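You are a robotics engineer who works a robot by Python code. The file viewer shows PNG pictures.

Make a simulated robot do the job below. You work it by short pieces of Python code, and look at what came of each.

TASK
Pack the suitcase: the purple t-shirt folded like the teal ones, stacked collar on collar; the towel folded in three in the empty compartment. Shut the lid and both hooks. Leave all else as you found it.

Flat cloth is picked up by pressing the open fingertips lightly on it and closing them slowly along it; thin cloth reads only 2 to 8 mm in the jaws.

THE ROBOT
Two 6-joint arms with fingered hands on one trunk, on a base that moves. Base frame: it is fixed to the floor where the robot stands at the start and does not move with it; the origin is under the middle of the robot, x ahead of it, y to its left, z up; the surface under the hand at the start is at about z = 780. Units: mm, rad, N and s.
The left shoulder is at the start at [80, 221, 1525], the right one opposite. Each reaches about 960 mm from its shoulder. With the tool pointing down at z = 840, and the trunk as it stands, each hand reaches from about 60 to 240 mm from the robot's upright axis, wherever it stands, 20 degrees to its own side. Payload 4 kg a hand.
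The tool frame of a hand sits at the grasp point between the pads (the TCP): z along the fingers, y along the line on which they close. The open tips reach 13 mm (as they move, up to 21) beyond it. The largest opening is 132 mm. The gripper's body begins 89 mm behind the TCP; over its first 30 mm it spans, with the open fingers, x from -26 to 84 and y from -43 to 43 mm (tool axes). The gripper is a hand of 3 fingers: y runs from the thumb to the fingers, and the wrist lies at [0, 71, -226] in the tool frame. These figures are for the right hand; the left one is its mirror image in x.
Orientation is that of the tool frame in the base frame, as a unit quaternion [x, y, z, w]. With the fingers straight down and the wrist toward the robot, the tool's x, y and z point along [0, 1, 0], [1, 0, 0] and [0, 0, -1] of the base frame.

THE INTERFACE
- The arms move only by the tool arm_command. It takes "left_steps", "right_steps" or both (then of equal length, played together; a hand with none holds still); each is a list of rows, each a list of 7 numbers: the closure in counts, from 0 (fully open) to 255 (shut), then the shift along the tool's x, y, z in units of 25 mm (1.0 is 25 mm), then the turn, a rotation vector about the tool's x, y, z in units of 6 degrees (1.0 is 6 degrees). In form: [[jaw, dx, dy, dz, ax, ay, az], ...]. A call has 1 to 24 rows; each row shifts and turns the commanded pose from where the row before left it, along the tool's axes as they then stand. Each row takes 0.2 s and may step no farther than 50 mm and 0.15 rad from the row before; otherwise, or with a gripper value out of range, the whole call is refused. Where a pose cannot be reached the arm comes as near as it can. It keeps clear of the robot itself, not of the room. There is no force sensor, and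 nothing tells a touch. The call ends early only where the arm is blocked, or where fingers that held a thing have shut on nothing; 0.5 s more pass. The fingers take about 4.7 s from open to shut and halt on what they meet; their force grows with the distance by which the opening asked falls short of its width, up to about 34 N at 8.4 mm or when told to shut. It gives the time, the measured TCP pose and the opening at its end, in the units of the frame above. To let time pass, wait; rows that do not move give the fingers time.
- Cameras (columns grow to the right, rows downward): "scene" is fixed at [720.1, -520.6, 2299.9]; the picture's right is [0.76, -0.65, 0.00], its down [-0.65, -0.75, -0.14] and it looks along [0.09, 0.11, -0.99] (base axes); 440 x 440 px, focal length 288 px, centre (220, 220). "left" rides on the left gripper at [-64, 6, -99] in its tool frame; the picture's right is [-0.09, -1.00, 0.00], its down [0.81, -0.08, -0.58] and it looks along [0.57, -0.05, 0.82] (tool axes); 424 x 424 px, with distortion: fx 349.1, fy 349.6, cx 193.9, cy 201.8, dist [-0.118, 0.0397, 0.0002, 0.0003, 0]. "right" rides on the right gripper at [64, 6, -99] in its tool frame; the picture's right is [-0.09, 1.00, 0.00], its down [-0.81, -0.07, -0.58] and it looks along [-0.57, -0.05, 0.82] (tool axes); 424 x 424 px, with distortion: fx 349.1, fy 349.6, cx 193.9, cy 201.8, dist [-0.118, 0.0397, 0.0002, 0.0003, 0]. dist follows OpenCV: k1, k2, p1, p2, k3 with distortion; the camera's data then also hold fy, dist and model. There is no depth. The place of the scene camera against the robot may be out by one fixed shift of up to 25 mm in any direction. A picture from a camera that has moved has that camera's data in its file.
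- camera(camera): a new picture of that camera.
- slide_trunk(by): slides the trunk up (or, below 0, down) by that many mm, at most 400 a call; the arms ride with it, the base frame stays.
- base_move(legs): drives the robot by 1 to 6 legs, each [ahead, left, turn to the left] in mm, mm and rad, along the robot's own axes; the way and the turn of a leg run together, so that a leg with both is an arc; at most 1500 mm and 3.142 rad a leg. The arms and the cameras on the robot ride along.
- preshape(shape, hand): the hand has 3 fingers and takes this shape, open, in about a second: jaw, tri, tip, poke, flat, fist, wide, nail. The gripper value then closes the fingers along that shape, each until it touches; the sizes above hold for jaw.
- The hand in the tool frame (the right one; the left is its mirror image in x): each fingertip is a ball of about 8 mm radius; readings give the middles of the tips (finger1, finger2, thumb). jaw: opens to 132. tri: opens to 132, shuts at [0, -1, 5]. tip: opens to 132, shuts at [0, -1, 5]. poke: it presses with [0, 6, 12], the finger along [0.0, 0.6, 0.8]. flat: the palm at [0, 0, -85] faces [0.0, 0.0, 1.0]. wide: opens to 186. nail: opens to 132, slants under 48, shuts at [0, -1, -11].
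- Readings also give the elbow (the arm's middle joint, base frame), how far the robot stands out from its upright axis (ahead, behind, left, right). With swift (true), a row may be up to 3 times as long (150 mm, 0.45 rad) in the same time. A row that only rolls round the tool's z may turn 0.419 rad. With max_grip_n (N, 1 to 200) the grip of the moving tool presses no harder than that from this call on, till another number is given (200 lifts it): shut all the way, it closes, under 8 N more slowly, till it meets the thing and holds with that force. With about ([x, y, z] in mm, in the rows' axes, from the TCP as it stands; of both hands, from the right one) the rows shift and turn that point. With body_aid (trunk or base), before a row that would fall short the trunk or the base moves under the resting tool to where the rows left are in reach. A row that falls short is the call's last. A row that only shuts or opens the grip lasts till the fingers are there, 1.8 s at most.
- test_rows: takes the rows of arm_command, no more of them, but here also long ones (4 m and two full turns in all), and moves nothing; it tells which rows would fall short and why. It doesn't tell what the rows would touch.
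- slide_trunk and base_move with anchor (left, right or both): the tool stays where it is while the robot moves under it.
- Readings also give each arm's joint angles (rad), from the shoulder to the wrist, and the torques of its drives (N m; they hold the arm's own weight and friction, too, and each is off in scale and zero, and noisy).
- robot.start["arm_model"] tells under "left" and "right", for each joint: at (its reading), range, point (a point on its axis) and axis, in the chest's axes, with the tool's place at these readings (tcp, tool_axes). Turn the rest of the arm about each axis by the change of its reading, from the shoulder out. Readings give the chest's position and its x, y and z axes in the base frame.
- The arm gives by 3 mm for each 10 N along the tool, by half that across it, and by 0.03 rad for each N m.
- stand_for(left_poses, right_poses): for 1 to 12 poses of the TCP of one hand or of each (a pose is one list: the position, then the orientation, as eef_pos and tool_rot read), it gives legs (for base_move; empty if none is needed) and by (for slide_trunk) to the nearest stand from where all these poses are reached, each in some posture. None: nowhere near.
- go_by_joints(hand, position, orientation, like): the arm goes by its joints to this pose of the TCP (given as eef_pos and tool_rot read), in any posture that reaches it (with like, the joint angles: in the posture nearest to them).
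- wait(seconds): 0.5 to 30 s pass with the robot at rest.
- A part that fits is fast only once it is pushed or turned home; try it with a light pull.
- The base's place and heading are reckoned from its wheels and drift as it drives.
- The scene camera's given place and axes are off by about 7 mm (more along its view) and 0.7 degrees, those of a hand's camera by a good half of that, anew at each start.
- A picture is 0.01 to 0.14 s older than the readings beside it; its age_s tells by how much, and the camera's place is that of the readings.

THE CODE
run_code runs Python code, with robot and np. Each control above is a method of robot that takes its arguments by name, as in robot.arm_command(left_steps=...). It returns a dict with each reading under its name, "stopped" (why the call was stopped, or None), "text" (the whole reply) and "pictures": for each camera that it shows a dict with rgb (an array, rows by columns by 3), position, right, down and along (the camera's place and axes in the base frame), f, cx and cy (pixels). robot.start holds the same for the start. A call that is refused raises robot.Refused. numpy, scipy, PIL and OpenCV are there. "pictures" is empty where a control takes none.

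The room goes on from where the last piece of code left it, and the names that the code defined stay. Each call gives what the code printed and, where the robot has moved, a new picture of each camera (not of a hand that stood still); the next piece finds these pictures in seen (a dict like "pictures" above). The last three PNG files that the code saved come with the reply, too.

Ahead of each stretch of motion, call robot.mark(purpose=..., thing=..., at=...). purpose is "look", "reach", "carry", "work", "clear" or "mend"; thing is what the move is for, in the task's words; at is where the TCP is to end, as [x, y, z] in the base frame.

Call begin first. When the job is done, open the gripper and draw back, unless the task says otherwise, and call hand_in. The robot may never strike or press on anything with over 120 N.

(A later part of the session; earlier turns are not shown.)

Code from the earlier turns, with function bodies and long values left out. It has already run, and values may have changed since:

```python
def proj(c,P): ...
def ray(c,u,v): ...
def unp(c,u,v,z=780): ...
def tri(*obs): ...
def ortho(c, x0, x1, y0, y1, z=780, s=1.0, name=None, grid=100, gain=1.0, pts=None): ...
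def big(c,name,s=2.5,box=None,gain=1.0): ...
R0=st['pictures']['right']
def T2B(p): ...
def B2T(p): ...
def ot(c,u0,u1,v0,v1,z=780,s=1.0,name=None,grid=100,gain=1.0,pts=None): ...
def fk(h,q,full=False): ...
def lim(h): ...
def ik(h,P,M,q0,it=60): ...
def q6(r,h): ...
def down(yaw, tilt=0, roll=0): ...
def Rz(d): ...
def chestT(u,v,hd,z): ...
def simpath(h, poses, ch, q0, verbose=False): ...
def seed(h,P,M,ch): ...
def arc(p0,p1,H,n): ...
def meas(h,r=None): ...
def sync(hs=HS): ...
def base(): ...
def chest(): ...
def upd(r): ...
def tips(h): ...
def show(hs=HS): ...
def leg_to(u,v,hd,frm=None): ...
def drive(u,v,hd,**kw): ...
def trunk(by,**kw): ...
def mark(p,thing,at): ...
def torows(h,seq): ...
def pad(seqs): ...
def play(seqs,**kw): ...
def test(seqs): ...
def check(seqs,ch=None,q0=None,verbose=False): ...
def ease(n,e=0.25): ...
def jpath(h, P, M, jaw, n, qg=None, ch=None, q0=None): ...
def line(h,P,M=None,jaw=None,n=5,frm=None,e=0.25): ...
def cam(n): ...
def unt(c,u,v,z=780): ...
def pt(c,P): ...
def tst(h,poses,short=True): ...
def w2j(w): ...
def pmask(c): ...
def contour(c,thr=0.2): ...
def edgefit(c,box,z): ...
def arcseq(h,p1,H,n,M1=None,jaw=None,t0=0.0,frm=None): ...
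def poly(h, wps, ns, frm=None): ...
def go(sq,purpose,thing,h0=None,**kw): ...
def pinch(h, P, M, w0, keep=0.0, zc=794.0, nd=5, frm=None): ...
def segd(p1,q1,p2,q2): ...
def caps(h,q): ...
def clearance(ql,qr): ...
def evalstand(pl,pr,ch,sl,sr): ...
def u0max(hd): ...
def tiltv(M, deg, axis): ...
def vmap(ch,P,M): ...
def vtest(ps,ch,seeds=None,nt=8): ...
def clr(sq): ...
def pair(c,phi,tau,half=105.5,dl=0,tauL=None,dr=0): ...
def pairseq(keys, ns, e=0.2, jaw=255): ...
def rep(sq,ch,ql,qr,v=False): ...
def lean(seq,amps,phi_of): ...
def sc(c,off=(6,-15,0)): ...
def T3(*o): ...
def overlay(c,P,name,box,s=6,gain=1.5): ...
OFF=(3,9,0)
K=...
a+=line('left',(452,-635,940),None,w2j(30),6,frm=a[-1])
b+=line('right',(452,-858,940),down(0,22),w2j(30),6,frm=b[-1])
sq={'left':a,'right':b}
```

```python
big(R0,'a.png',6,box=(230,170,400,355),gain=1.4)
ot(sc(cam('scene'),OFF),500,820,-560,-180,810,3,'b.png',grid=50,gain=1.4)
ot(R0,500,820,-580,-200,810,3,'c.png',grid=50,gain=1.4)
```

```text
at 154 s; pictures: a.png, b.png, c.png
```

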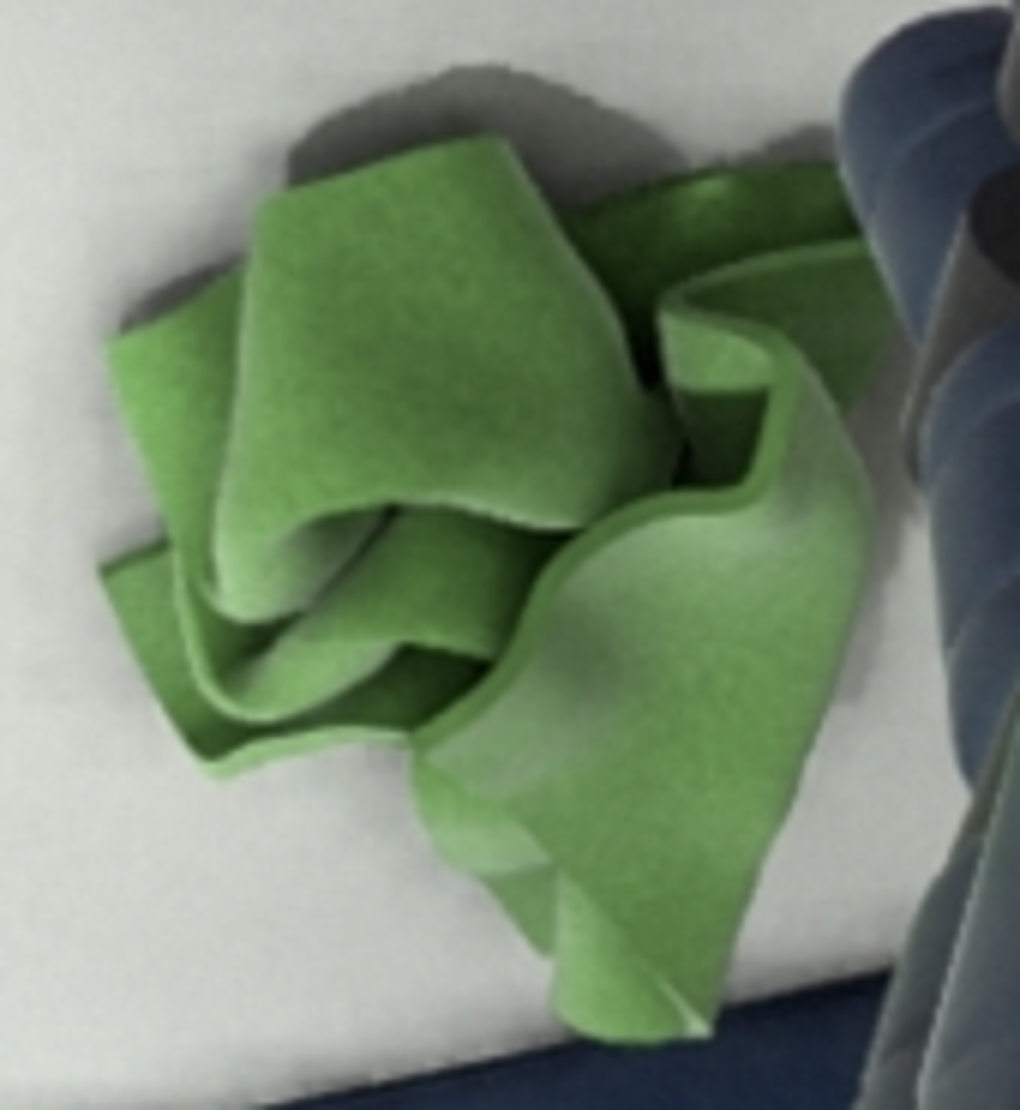

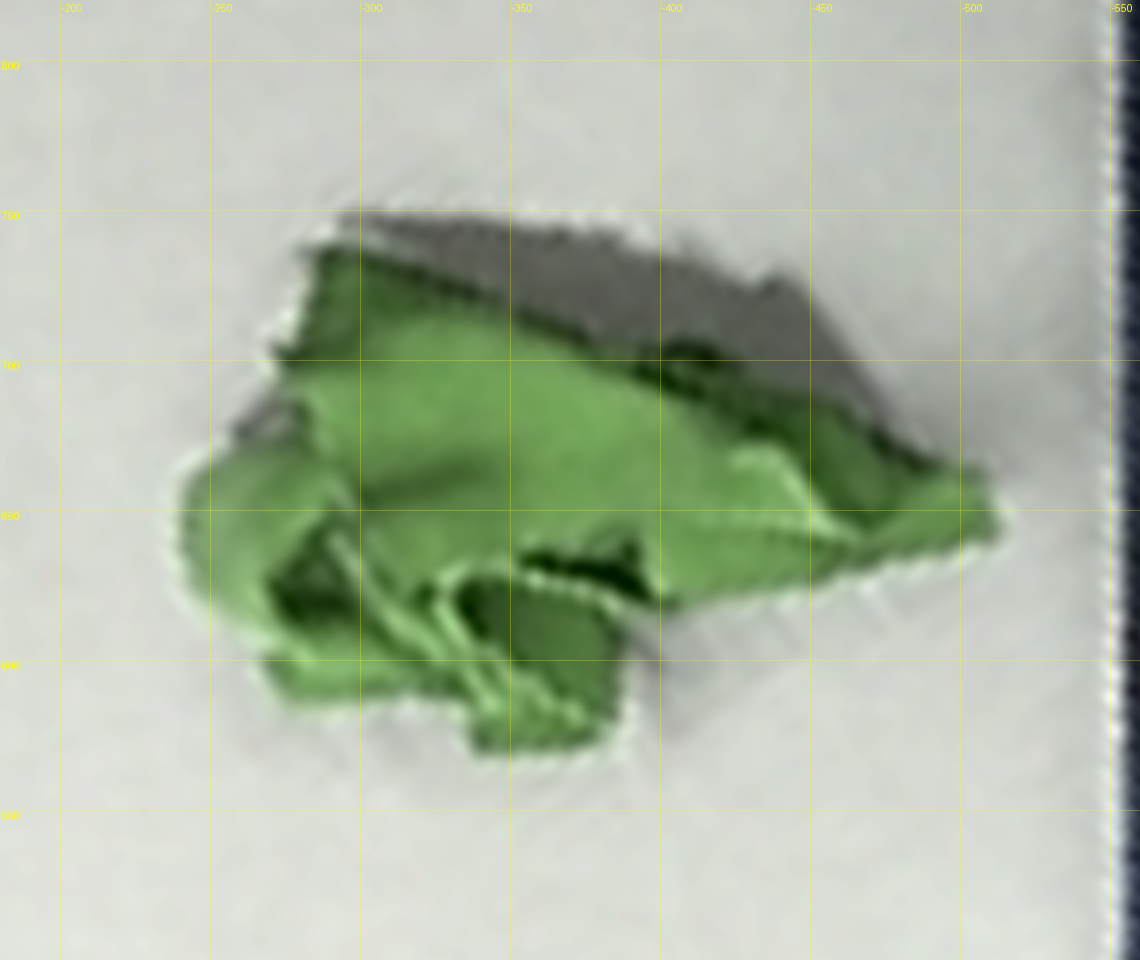

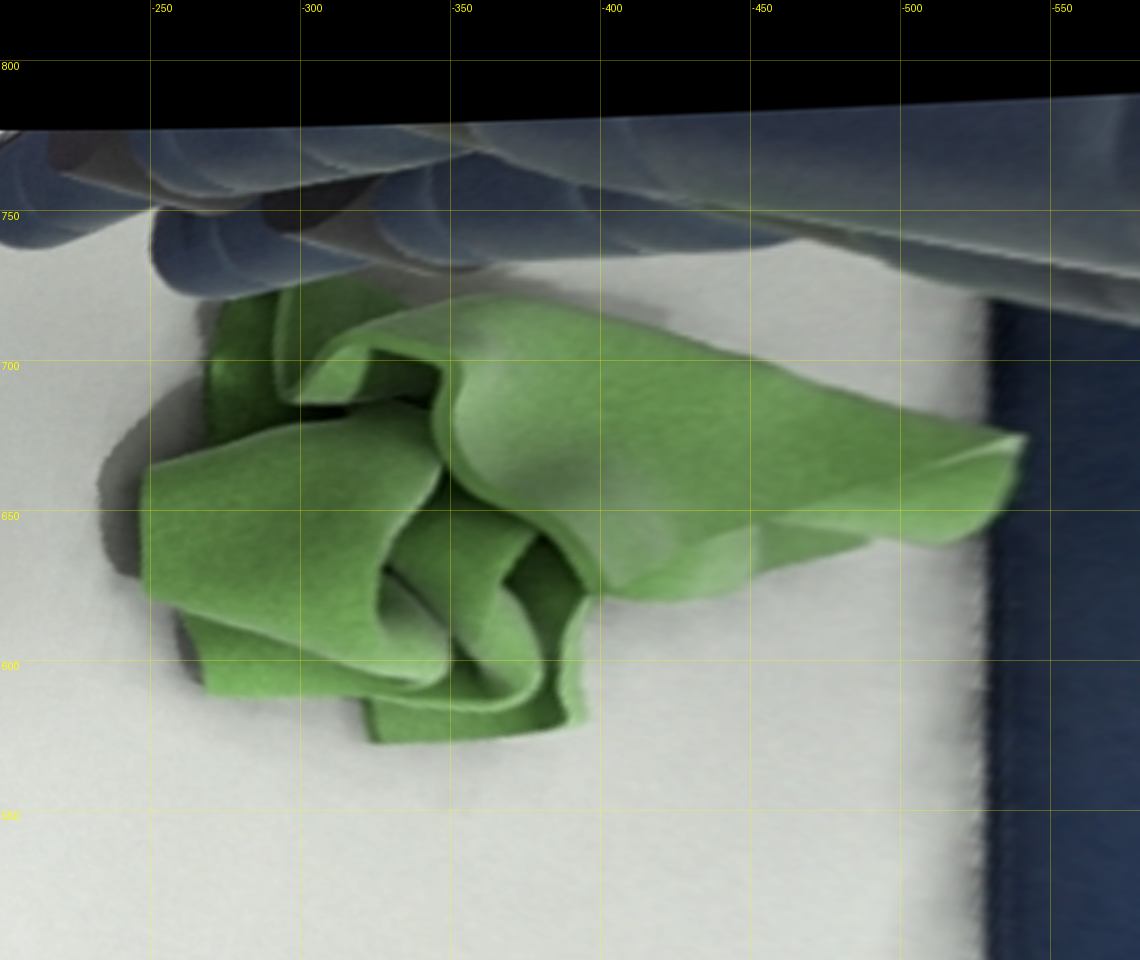

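```python
mark('reach','towel',(640,-220,930))
drive(110,-290,0);show()
ch=chest()
sq={'left':line('left',(640,-215,1060),down(160),w2j(45),24,e=0.1),'right':jpath('right',(620,-450,1060),down(-160),w2j(45),24,qg=[0,0.3,1.5,0.2,-1.2,2.7])}
check(sq);clr(sq);print(np.array([p for p,m,j in sq['right']]).round()[::3])
```

```text
t 157.3 base [ 107.21 -313.53    0.47] chest z 1580.6
left P [500.12 -58.02 940.3 ] cmd-P [0. 0. 0.] z [-0.09  0.   -1.  ] yaw 170.9 w 27.4 jaw 198
   tips [[-12.3, 21.7, 5.2], [12.1, 23.9, 6.9], [0.1, -23.4, 3.4]] q [ 0.16 -0.31  1.87  0.23 -0.99  2.75] tq [ 0.95  4.54  9.01  0.16  0.37 -0.14]
right P [ 495.41 -280.79  940.9 ] cmd-P [0. 0. 0.] z [ 0.37 -0.01 -0.93] yaw -1.1 w 30.1 jaw 198
   tips [[12.6, 22.4, 5.3], [-12.8, 21.7, 4.7], [-0.2, -24.6, 4.7]] q [-0.72  0.    1.6   0.22 -1.83  0.78] tq [-1.11  8.77  7.34  0.15  0.22 -0.08]
left n 24 err 7.6 margin 0.00 elbow z 1205 maxdq 0.03 step 11 mm 0.009 rad qend [-0.25  0.07  1.83  0.07 -1.21  3.  ]
right n 24 err 0.1 margin 0.04 elbow z 1205 maxdq 0.10 step 18 mm 0.132 rad qend [-0.16 -0.01  1.92  0.12 -1.23  2.96]
arm clearance 98
[[ 500. -285.  943.]
 [ 531. -315.  958.]
 [ 556. -351.  975.]
 [ 571. -384.  992.]
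 [ 580. -411. 1006.]
 [ 587. -429. 1020.]
 [ 598. -441. 1035.]
 [ 613. -448. 1053.]]
at 157 s; pictures: scene, right, left
```

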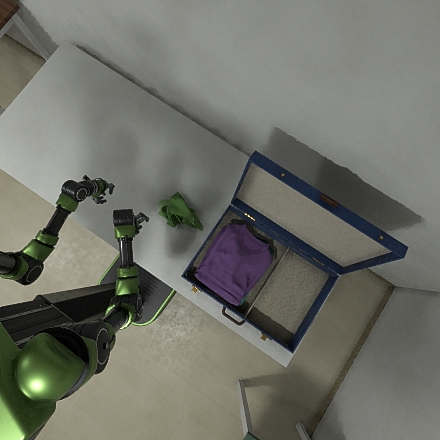

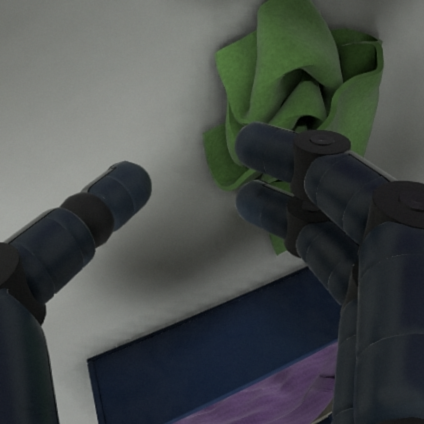

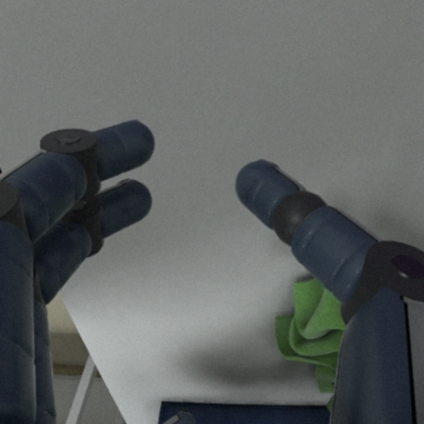

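```python
S=cam('scene');Rc=cam('right')
print('case FL bottom (R cam)',unt(Rc,87,360,780))
ot(sc(S,OFF),300,950,-1250,-450,840,1.5,'o.png',grid=50,gain=1.5)
sq={'left':line('left',(640,-190,935),down(150),w2j(45),22,e=0.1),'right':jpath('right',(620,-440,935),down(-160),w2j(45),22,qg=[0,0.3,1.5,0.2,-1.2,2.7])}
check(sq);clr(sq);print(min(p[2] for p,m,j in sq['right']))
if go(sq,'reach','towel'):
    Rt=cam('right');Lt=cam('left');big(Rt,'a.png',2.5,gain=1.8);big(Lt,'b.png',2.5,gain=1.8)
```

```text
case FL bottom (R cam) [ 393.67 -574.22  780.  ]
left n 22 err 0.2 margin 0.24 elbow z 1205 maxdq 0.02 step 9 mm 0.019 rad qend [-0.16  0.05  1.49  0.3  -0.9   2.66]
right n 22 err 0.1 margin 0.07 elbow z 1205 maxdq 0.11 step 17 mm 0.145 rad qend [-0.19 -0.02  1.57  0.13 -0.86  2.94]
arm clearance 99
931.7116675567115
t 162.6 base [ 107.16 -313.31    0.47] chest z 1580.6
left P [ 640.14 -188.82  934.2 ] cmd-P [-0.14 -1.18  0.8 ] z [-0.  0. -1.] yaw 150.2 w 42.4 jaw 169
   tips [[-11.4, 30.1, 4.6], [11.6, 30.5, 5.9], [0.3, -31.1, 4.0]] q [-0.16  0.04  1.51  0.29 -0.9   2.68] tq [ 0.52 11.5   8.72  0.15  0.55 -0.04]
right P [ 620.2  -438.67  935.1 ] cmd-P [-0.2  -1.33 -0.1 ] z [-0. -0. -1.] yaw -159.8 w 43.7 jaw 169
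   tips [[12.1, 29.9, 5.2], [-11.4, 30.4, 6.4], [0.3, -30.3, 3.8]] q [-0.19 -0.03  1.59  0.13 -0.87  2.93] tq [-0.74  8.72  7.57  0.04  0.68 -0.18]
at 163 s; pictures: scene, right, left, o.png, a.png, b.png
```

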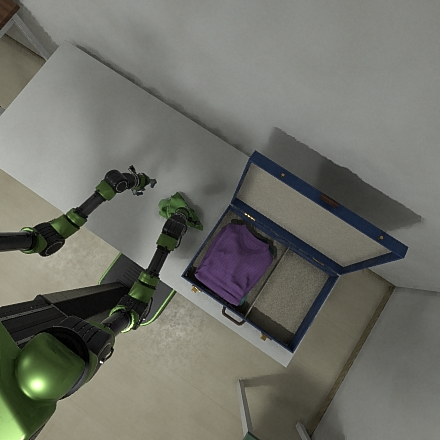

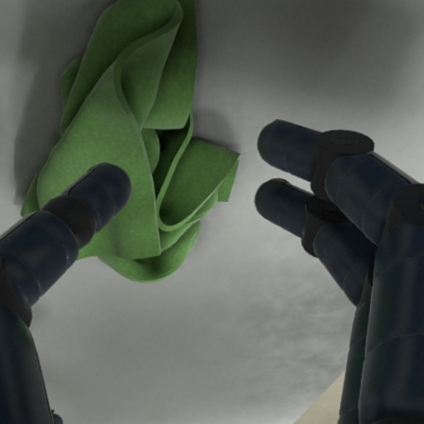

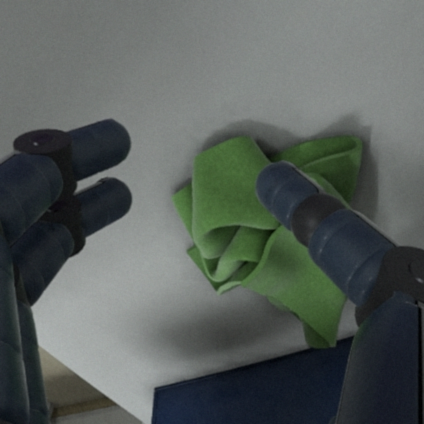

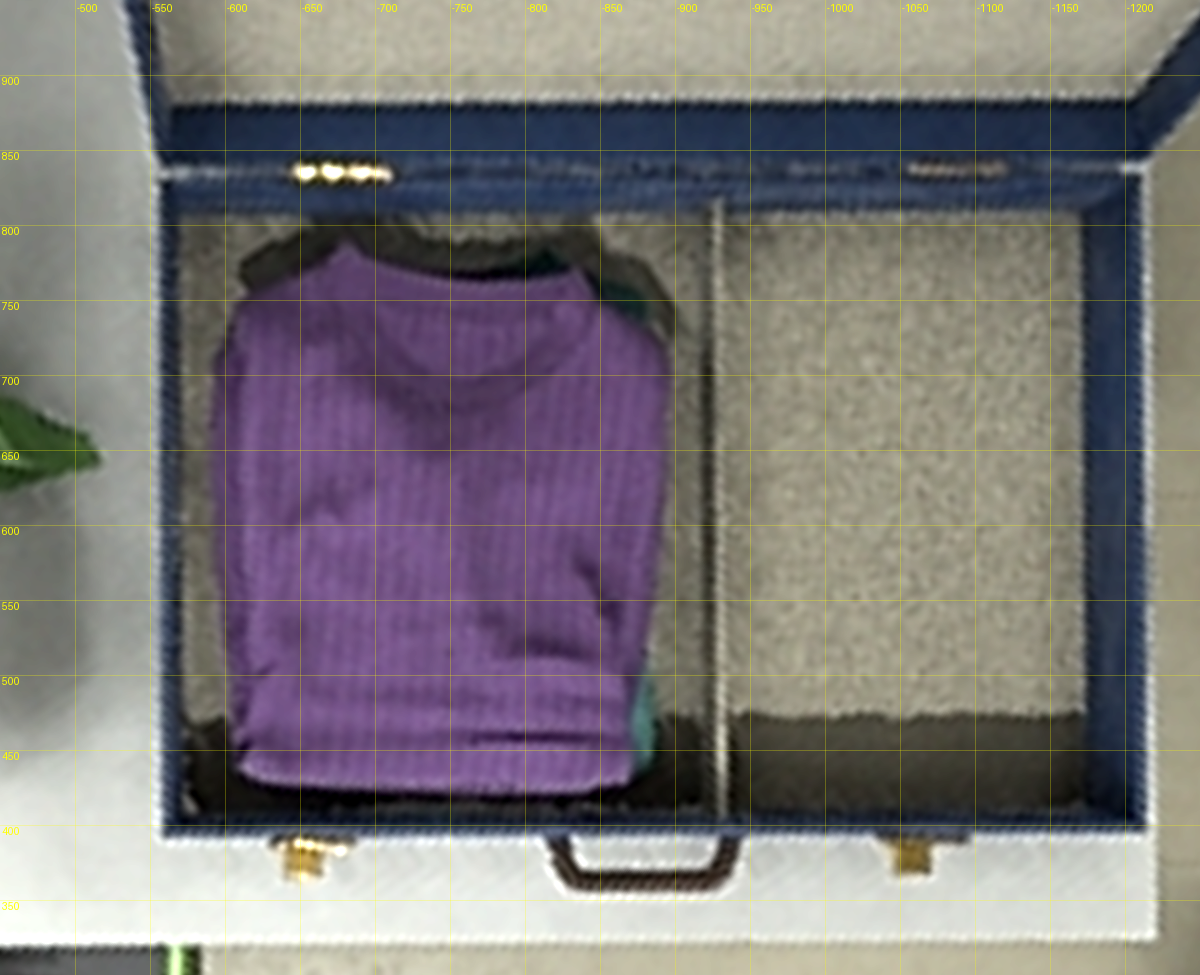

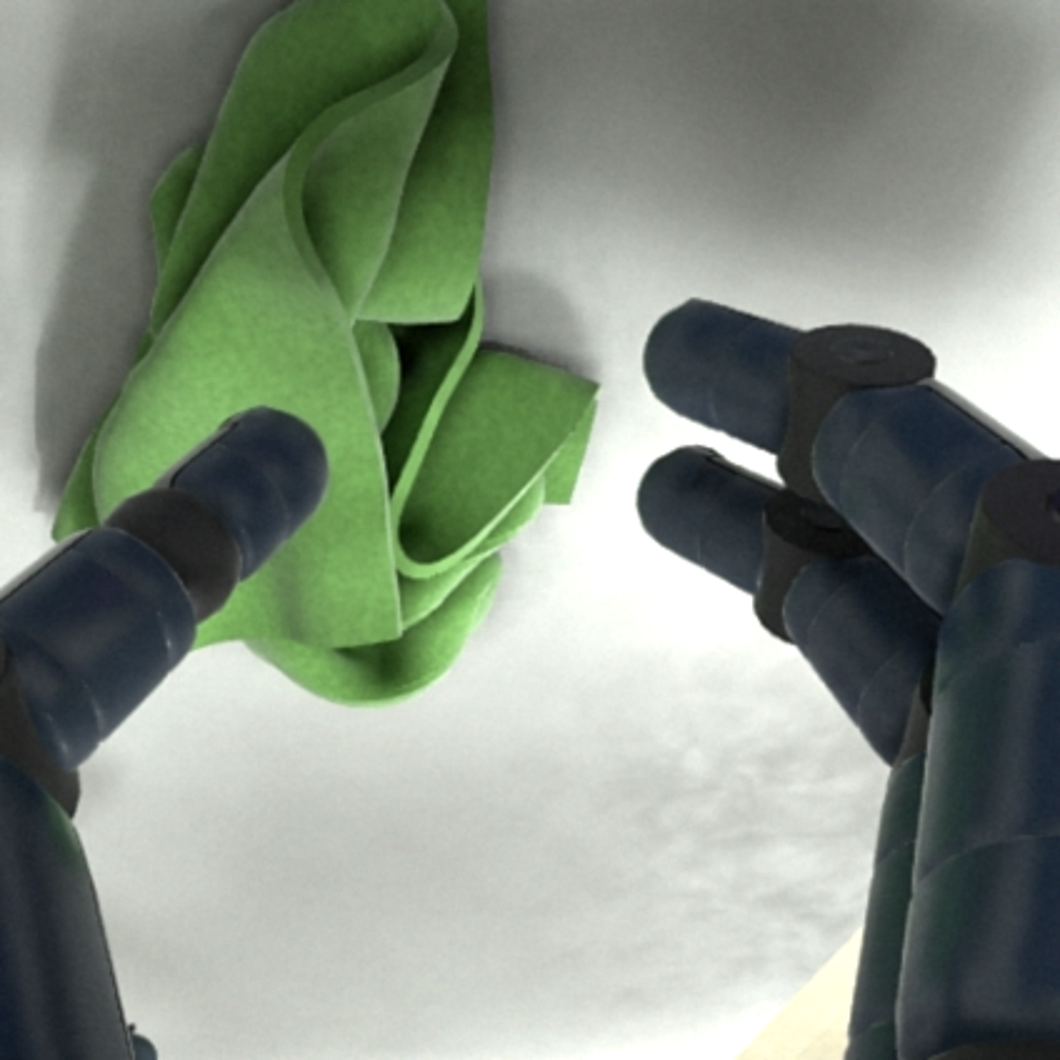

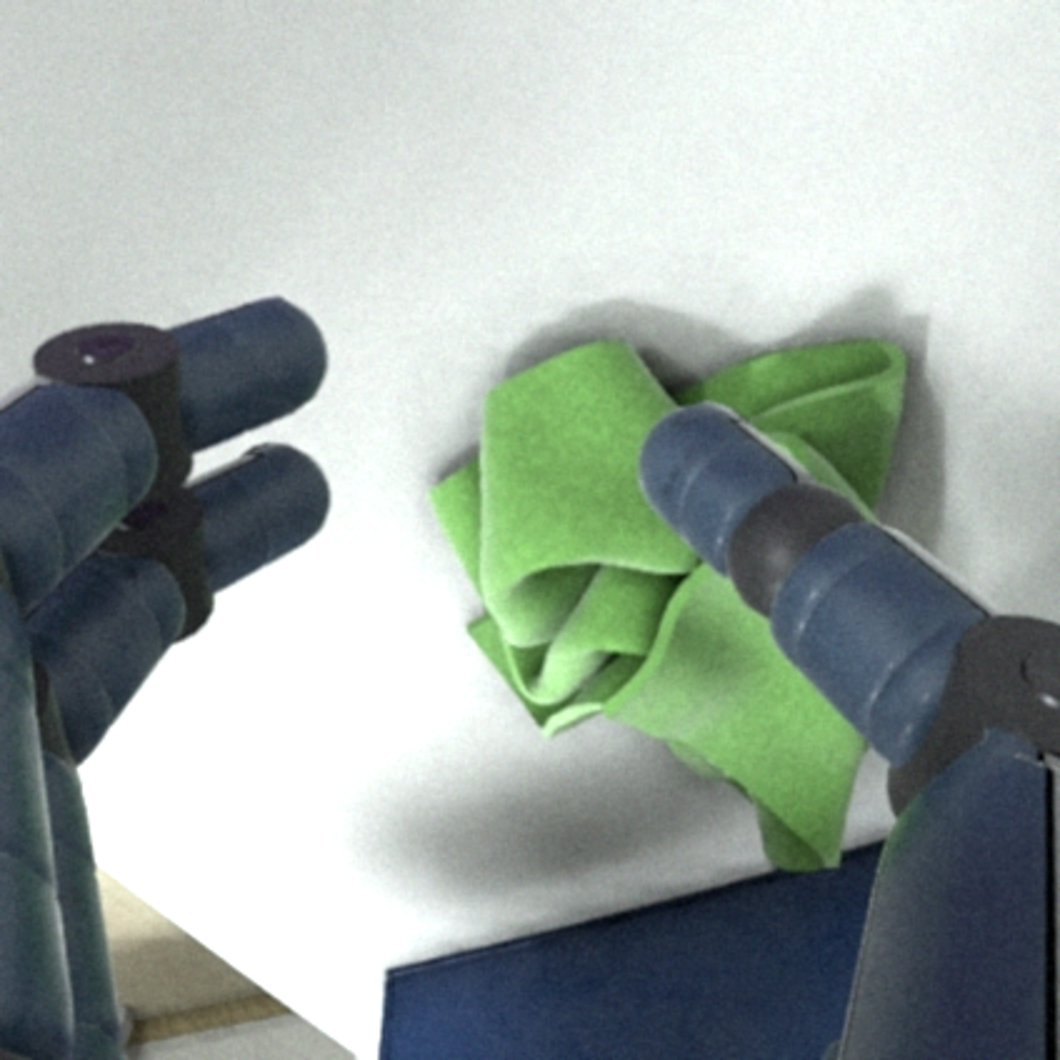

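```python
print('case FL',unt(Lt,155,388,780))
print('A',T3((Rt,160,254.5),(Lt,242,284.5)))
print('B',T3((Rt,239,153),(Lt,219.5,294)))
print('B2',T3((Rt,228,201),(Lt,187,250)))
print('farleft',T3((Rt,21,213),(Lt,361,140)))
ot(Rt,520,780,-540,-220,835,3.5,'a.png',grid=20,gain=1.8);ot(Lt,520,780,-540,-220,835,3.5,'b.png',grid=20,gain=1.8)
```

```text
case FL [ 398.4  -576.26  780.  ]
A (array([ 615.6, -329.6,  853.7]), [0.5, 0.5])
B (array([ 573.5, -394.7,  798.6]), [0.2, 0.2])
B2 (array([ 562.6, -339.9,  781.9]), [0.0, 0.0])
farleft (array([ 738.5, -285.7,  790.3]), [1.3, 1.3])
at 163 s; pictures: a.png, b.png
```

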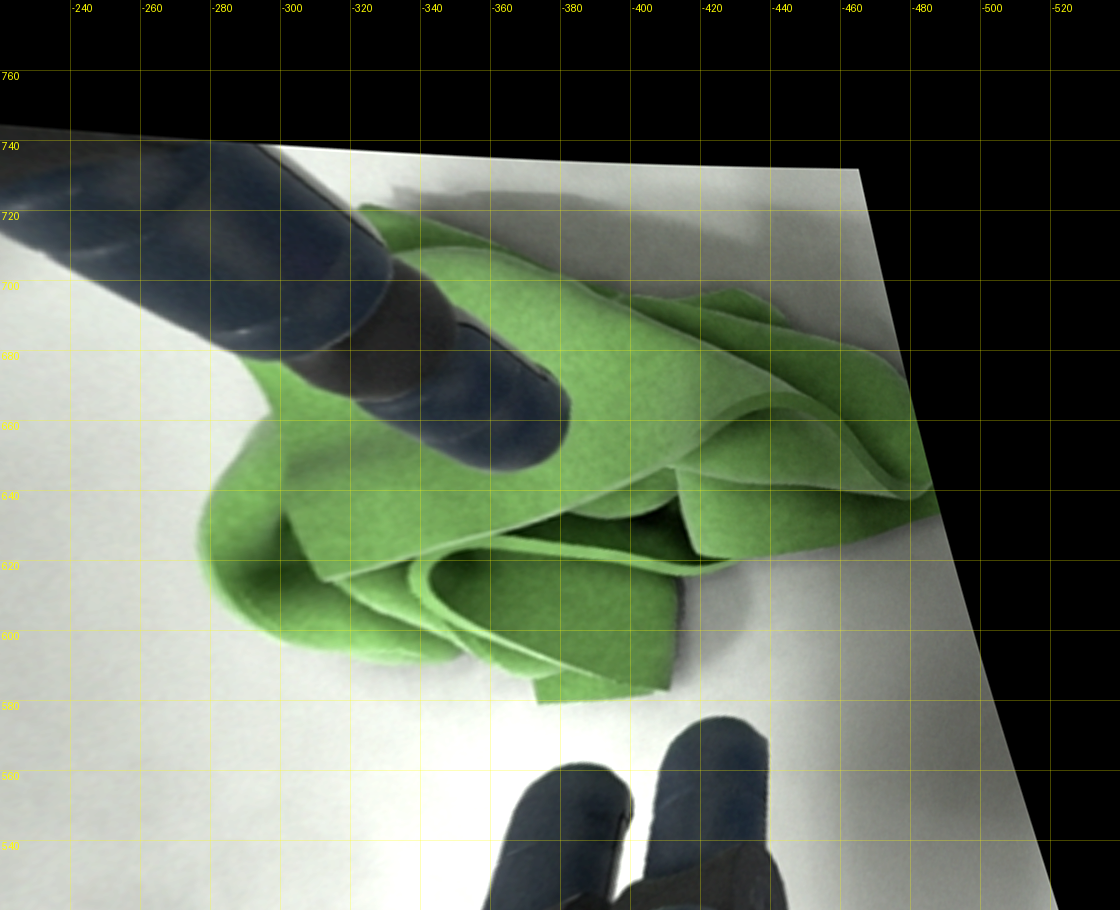

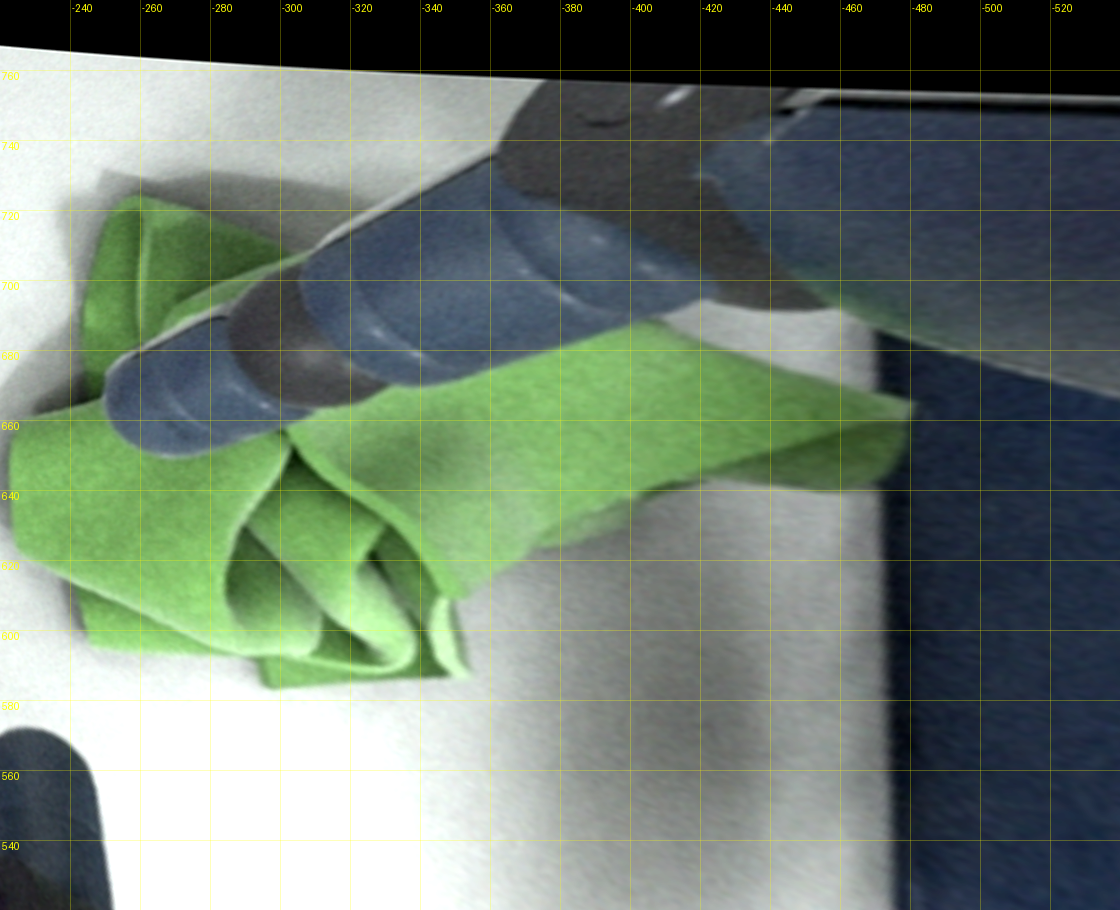

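```python
ML=down(158,-25);PA=np.array([631,-335.5,850.])-ML[:,2]*4.5
sq={'left':line('left',PA-ML[:,2]*42,ML,w2j(24),9),'right':line('right',(540,-540,965),down(-155),w2j(36),9)}
check(sq);clr(sq)
if go(sq,'reach','towel'):
    Rt2=cam('right');Lt2=cam('left');big(Rt2,'a.png',2.5,gain=1.8)
    overlay(Lt2,[(615.6,-329.6,853.7)]+[t+ML[:,2]*42 for t in tips('left')],'b.png',(60,30,360,330),4,1.8)
```

```text
left n 9 err 200.2 margin 0.00 elbow z 1204 maxdq 0.28 step 20 mm 0.063 rad qend [-0.61 -0.05  1.41 -0.69 -0.3   3.  ]
right n 9 err 0.1 margin 0.09 elbow z 1204 maxdq 0.07 step 18 mm 0.012 rad qend [ 0.13 -0.25  1.88  0.4  -1.05  2.49]
arm clearance 129
left hand would fall short: row 6, 7, 8 (row 6: joint 6 at its end (1 is at the shoulder); short by 12.0 mm and 0.035 rad; another posture of the arm reaches the last pose; with body_aid the robot looks for a place from which the rows are in reach)
left fingertips at the last pose, as now bent (base frame): [[653.0, -141.0, 874.0], [650.0, -165.0, 873.0], [706.0, -160.0, 901.0]]
right fingertips at the last pose, as now bent (base frame): [[646.0, -408.0, 961.0], [630.0, -390.0, 960.0], [685.0, -360.0, 962.0]]
at 163 s; pictures: scene
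```

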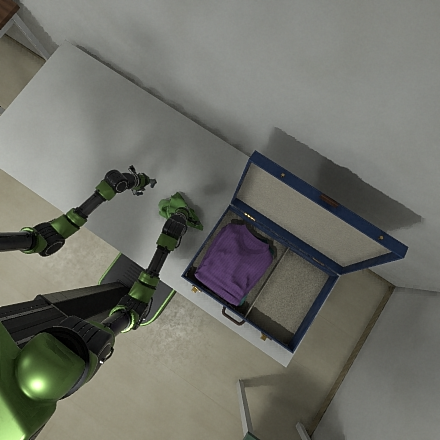

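```python
for yaw,tl_ in [(140,-18),(135,-18),(130,-18),(135,-12)]:
    ML=down(yaw,tl_);PA=np.array([631,-337.5,850.])-ML[:,2]*4.5
    s=line('left',PA-ML[:,2]*42,ML,w2j(24),9);s+=line('left',PA,None,None,3,frm=s[-1]);print(yaw,tl_,end=' ');check({'left':s})
ML=down(135,-18);PA=np.array([631,-337.5,850.])-ML[:,2]*4.5
sq={'left':line('left',PA-ML[:,2]*42,ML,w2j(24),9),'right':line('right',(540,-540,965),down(-155),w2j(36),9)}
clr(sq)
if go(sq,'reach','towel'):
    Rt2=cam('right');Lt2=cam('left');big(Rt2,'a.png',2.5,gain=1.8)
    overlay(Lt2,[(615.6,-329.6,853.7)]+[t+ML[:,2]*42 for t in tips('left')],'b.png',(60,30,360,330),4,1.8)
```

```text
140 -18 left n 12 err 0.2 margin 0.34 elbow z 1206 maxdq 0.10 step 20 mm 0.050 rad qend [-0.44  0.08  1.1   0.88 -0.29  2.14]
135 -18 left n 12 err 0.2 margin 0.35 elbow z 1206 maxdq 0.10 step 20 mm 0.057 rad qend [-0.41  0.09  1.09  1.02 -0.38  1.94]
130 -18 left n 12 err 0.2 margin 0.35 elbow z 1207 maxdq 0.11 step 20 mm 0.065 rad qend [-0.38  0.11  1.07  1.1  -0.47  1.81]
135 -12 left n 12 err 0.2 margin 0.34 elbow z 1208 maxdq 0.09 step 20 mm 0.046 rad qend [-0.43  0.13  1.08  0.72 -0.44  2.25]
arm clearance 148
t 165.0 base [ 107.16 -313.31    0.47] chest z 1580.6
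left P [ 620.67 -325.22  892.5 ] cmd-P [ 0.16 -2.12  1.72] z [ 0.22 -0.22 -0.95] yaw 135.0 w 23.3 jaw 209
   tips [[-12.0, 20.0, 5.3], [11.4, 20.5, 6.9], [-0.2, -20.2, 4.2]] q [-0.4  -0.    1.33  0.79 -0.47  2.2 ] tq [ 0.62 10.88  8.71  0.29  0.51 -0.1 ]
right P [ 540.42 -538.21  965.3 ] cmd-P [-0.42 -1.79 -0.3 ] z [ 0. -0. -1.] yaw -155.1 w 36.2 jaw 186
   tips [[11.5, 26.9, 5.2], [-12.3, 26.3, 6.0], [0.1, -28.0, 4.0]] q [ 0.12 -0.26  1.89  0.4  -1.05  2.49] tq [-0.62  4.15  7.65  0.23  0.43 -0.25]
at 165 s; pictures: scene, right, left, a.png, b.png
```

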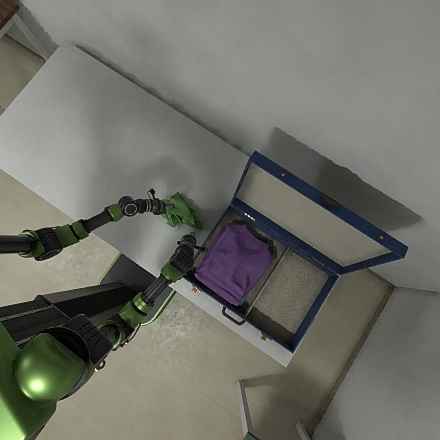

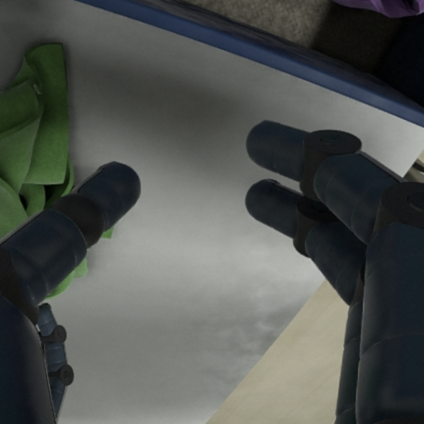

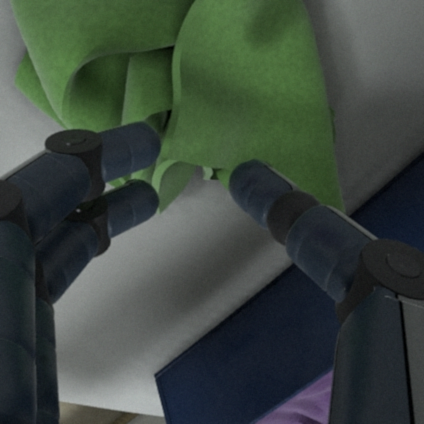

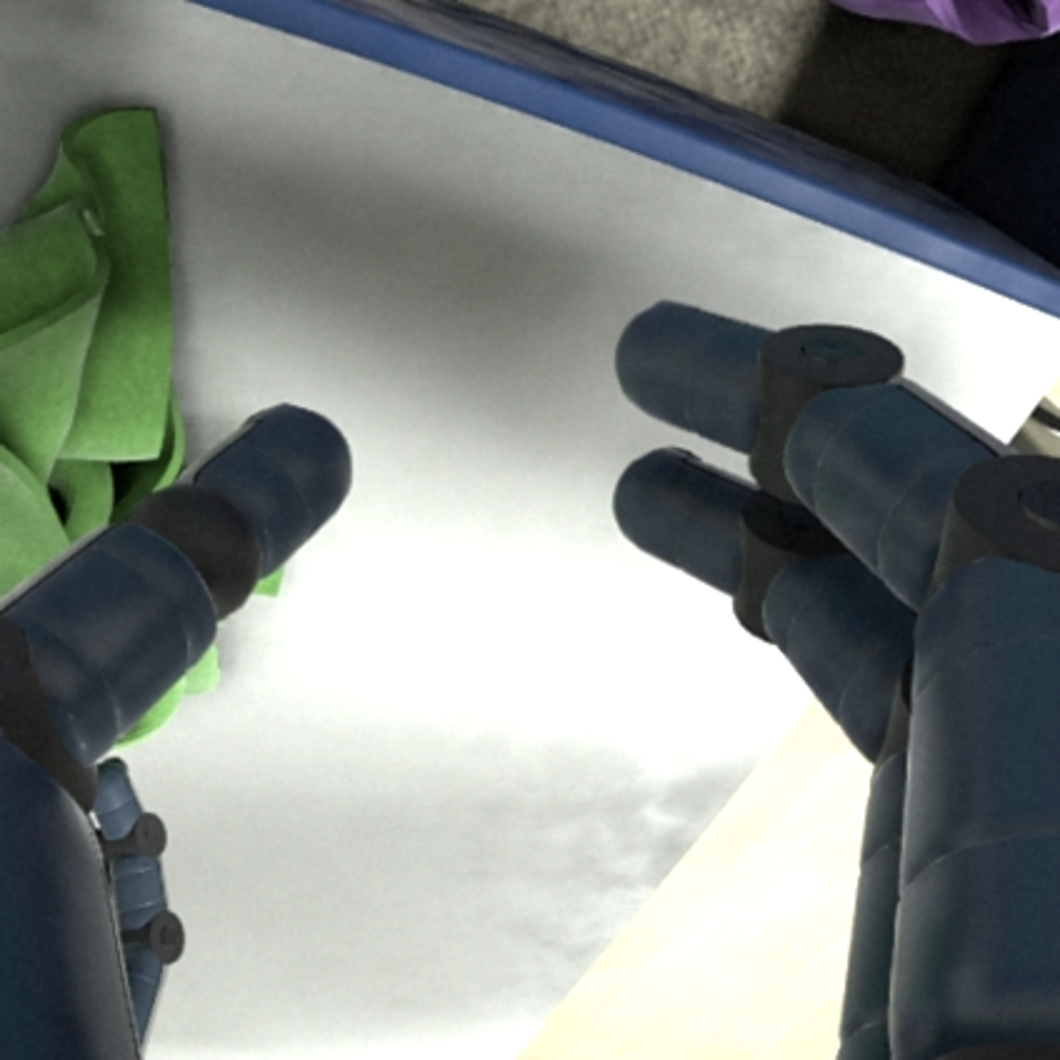

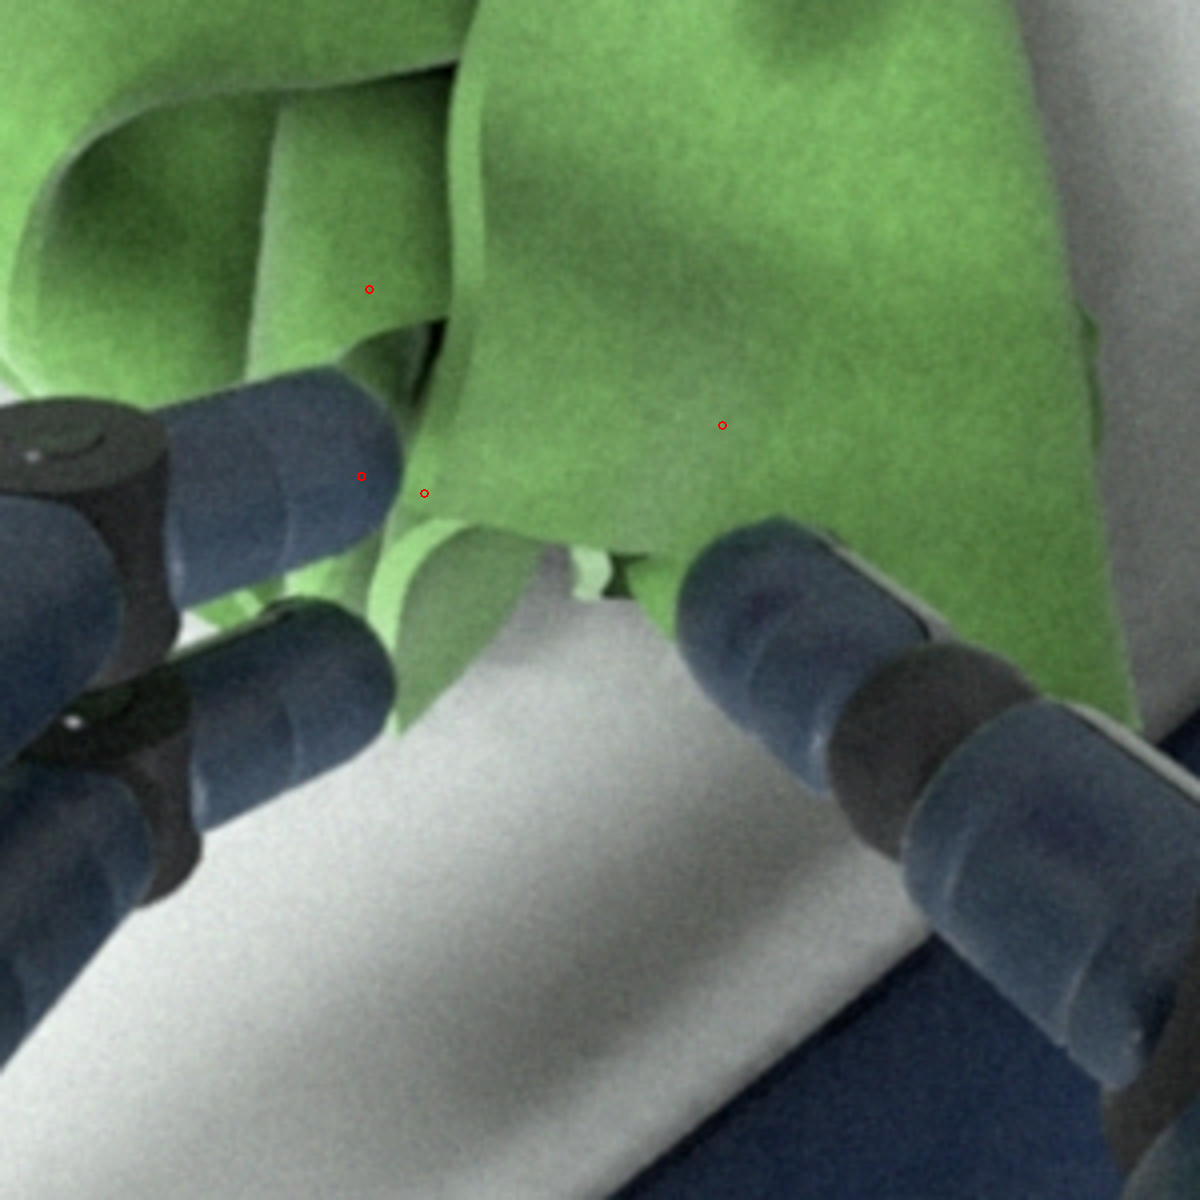

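```python
P=PA+ML[:,1]*3+ML[:,2]*4-ML[:,0]*3
s=line('left',P,None,None,4);s+=line('left',P-ML[:,1]*4,None,255,5,frm=s[-1],e=0);s+=[s[-1]]*2
s+=line('left',s[-1][0]+[0,25,60],down(135,-8),None,5,frm=s[-1])
check({'left':s})
if go({'left':s},'reach','towel'):
    big(cam('left'),'b.png',2.5,gain=1.8);big(cam('right'),'a.png',2.5,gain=1.8)
```

```text
left n 16 err 0.1 margin 0.53 elbow z 1207 maxdq 0.19 step 16 mm 0.043 rad qend [-0.38  0.08  1.34  0.49 -0.69  2.47]
t 169.5 base [ 107.16 -313.31    0.47] chest z 1580.6
left P [ 633.58 -307.98  909.7 ] cmd-P [ 0.11 -2.97  1.08] z [ 0.1  -0.09 -0.99] yaw 135.3 w 11.6 jaw 255
   tips [[-11.9, 8.2, 3.7], [11.9, 9.1, 2.5], [-0.5, -4.9, -1.5]] q [-0.38  0.07  1.36  0.47 -0.7   2.49] tq [ 0.1  13.28  9.06  0.17  0.47 -0.08]
at 170 s; pictures: scene, left, b.png, a.png
```

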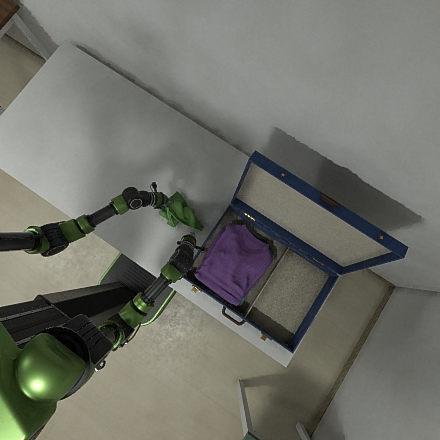

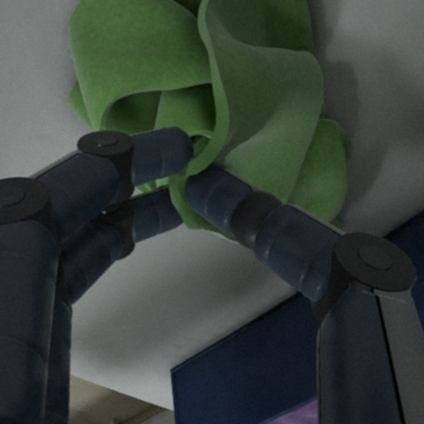

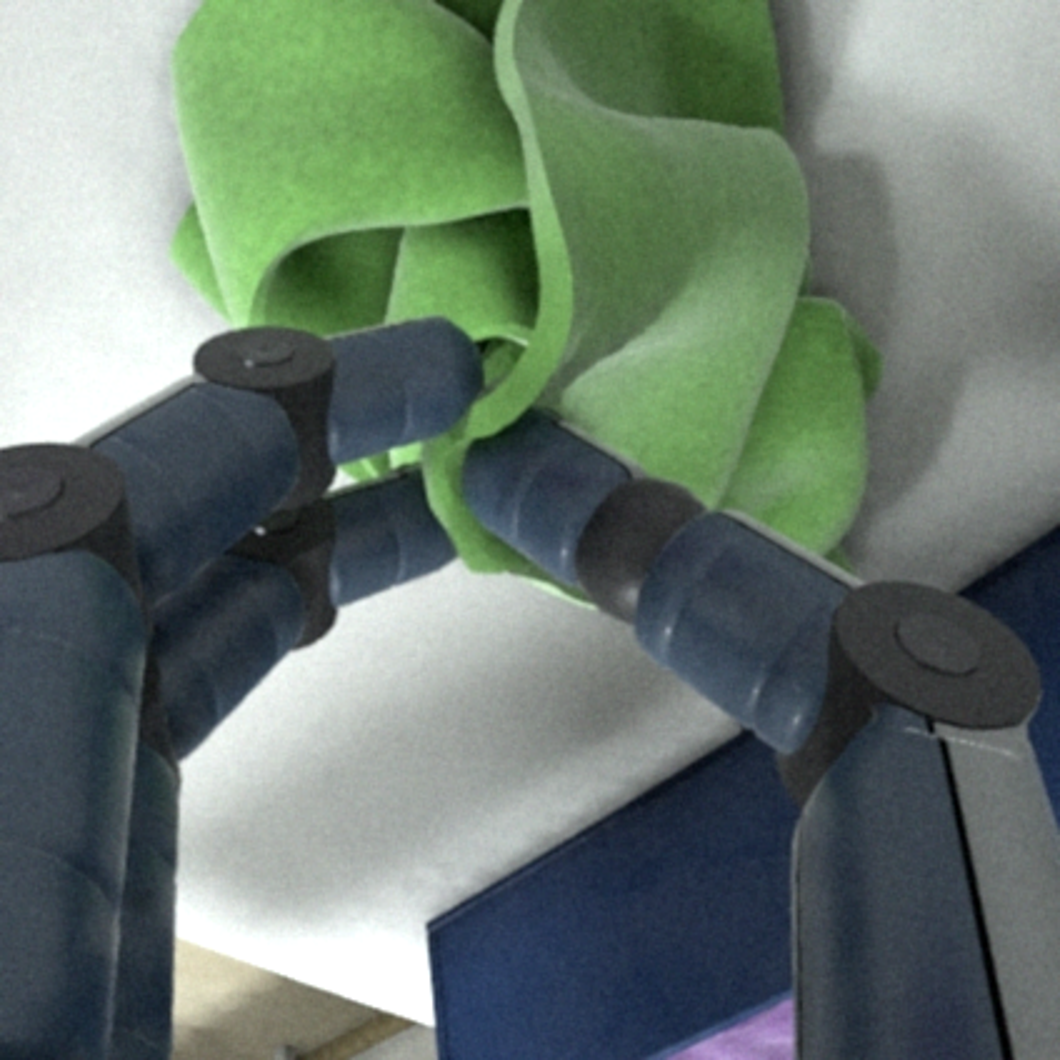

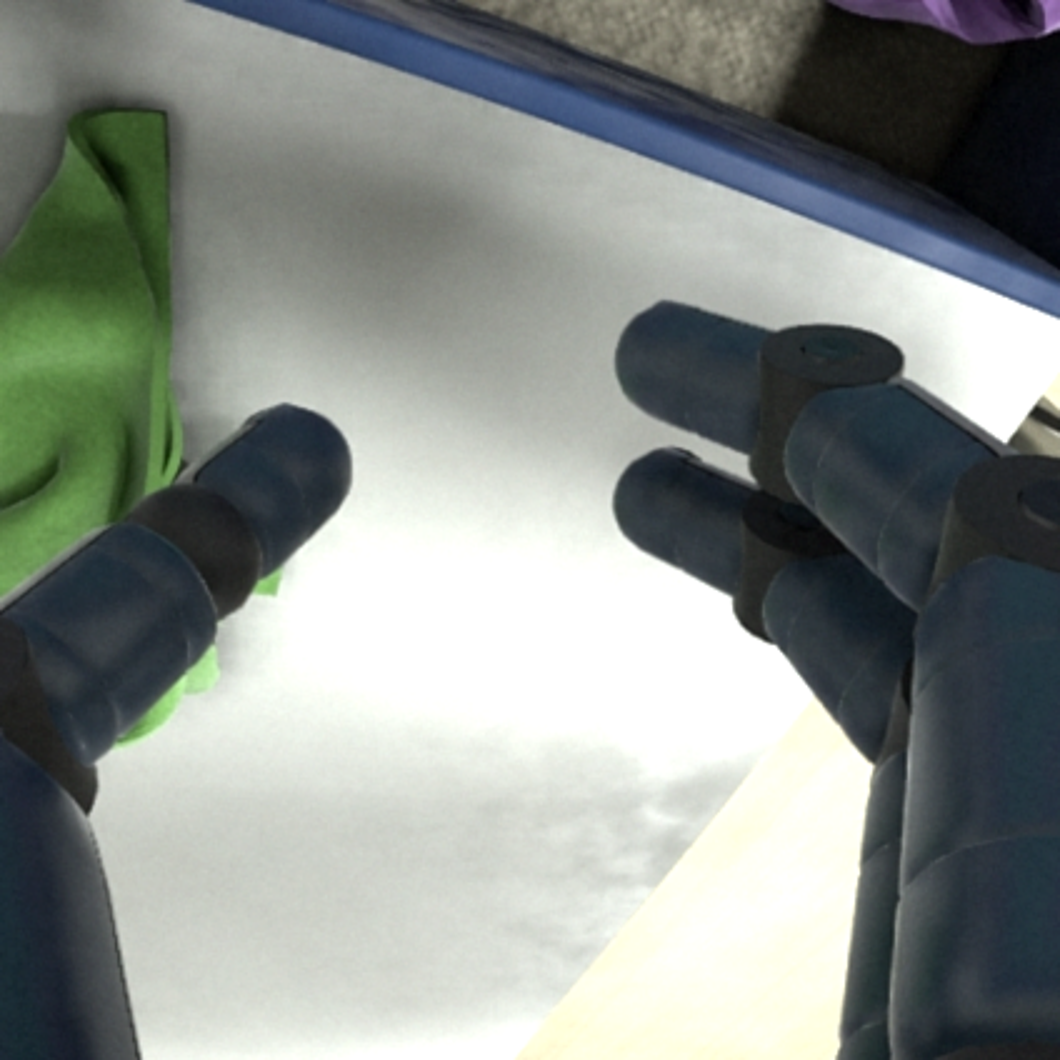

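```python
sq={'left':line('left',(640,-130,1080),down(140,0),None,12),'right':line('right',(620,-470,965),down(-158),w2j(36),12)}
check(sq);clr(sq)
if go(sq,'work','towel'):
    big(cam('left'),'b.png',2.5,gain=1.8);big(cam('right'),'a.png',2.5,gain=1.8);big(cam('scene'),'o.png',7,box=(90,130,250,270),gain=1.4)
```

```text
left n 12 err 0.1 margin 0.51 elbow z 1207 maxdq 0.08 step 26 mm 0.017 rad qend [ 0.02  0.08  1.88  0.45 -1.41  2.48]
right n 12 err 0.2 margin 0.20 elbow z 1204 maxdq 0.04 step 11 mm 0.005 rad qend [-0.1  -0.04  1.68  0.21 -0.97  2.8 ]
arm clearance 161
t 172.6 base [ 107.16 -313.31    0.47] chest z 1580.6
left P [ 639.91 -127.88 1079.  ] cmd-P [ 0.09 -2.12  1.  ] z [-0. -0. -1.] yaw 140.3 w 11.2 jaw 255
   tips [[-11.9, 8.2, 3.7], [11.9, 9.1, 2.5], [-0.5, -4.9, -1.5]] q [ 0.02  0.07  1.9   0.44 -1.42  2.48] tq [ 1.04 13.39  9.36  0.22  0.43 -0.07]
right P [ 619.98 -467.7   965.5 ] cmd-P [ 0.02 -2.3  -0.5 ] z [-0. -0. -1.] yaw -157.6 w 36.2 jaw 186
   tips [[11.5, 26.9, 5.2], [-12.3, 26.3, 6.0], [0.1, -28.0, 4.0]] q [-0.1  -0.05  1.7   0.22 -0.98  2.8 ] tq [-0.61  8.73  7.42  0.09  0.71 -0.09]
at 174 s; pictures: scene, right, left, b.png, a.png, o.png
```

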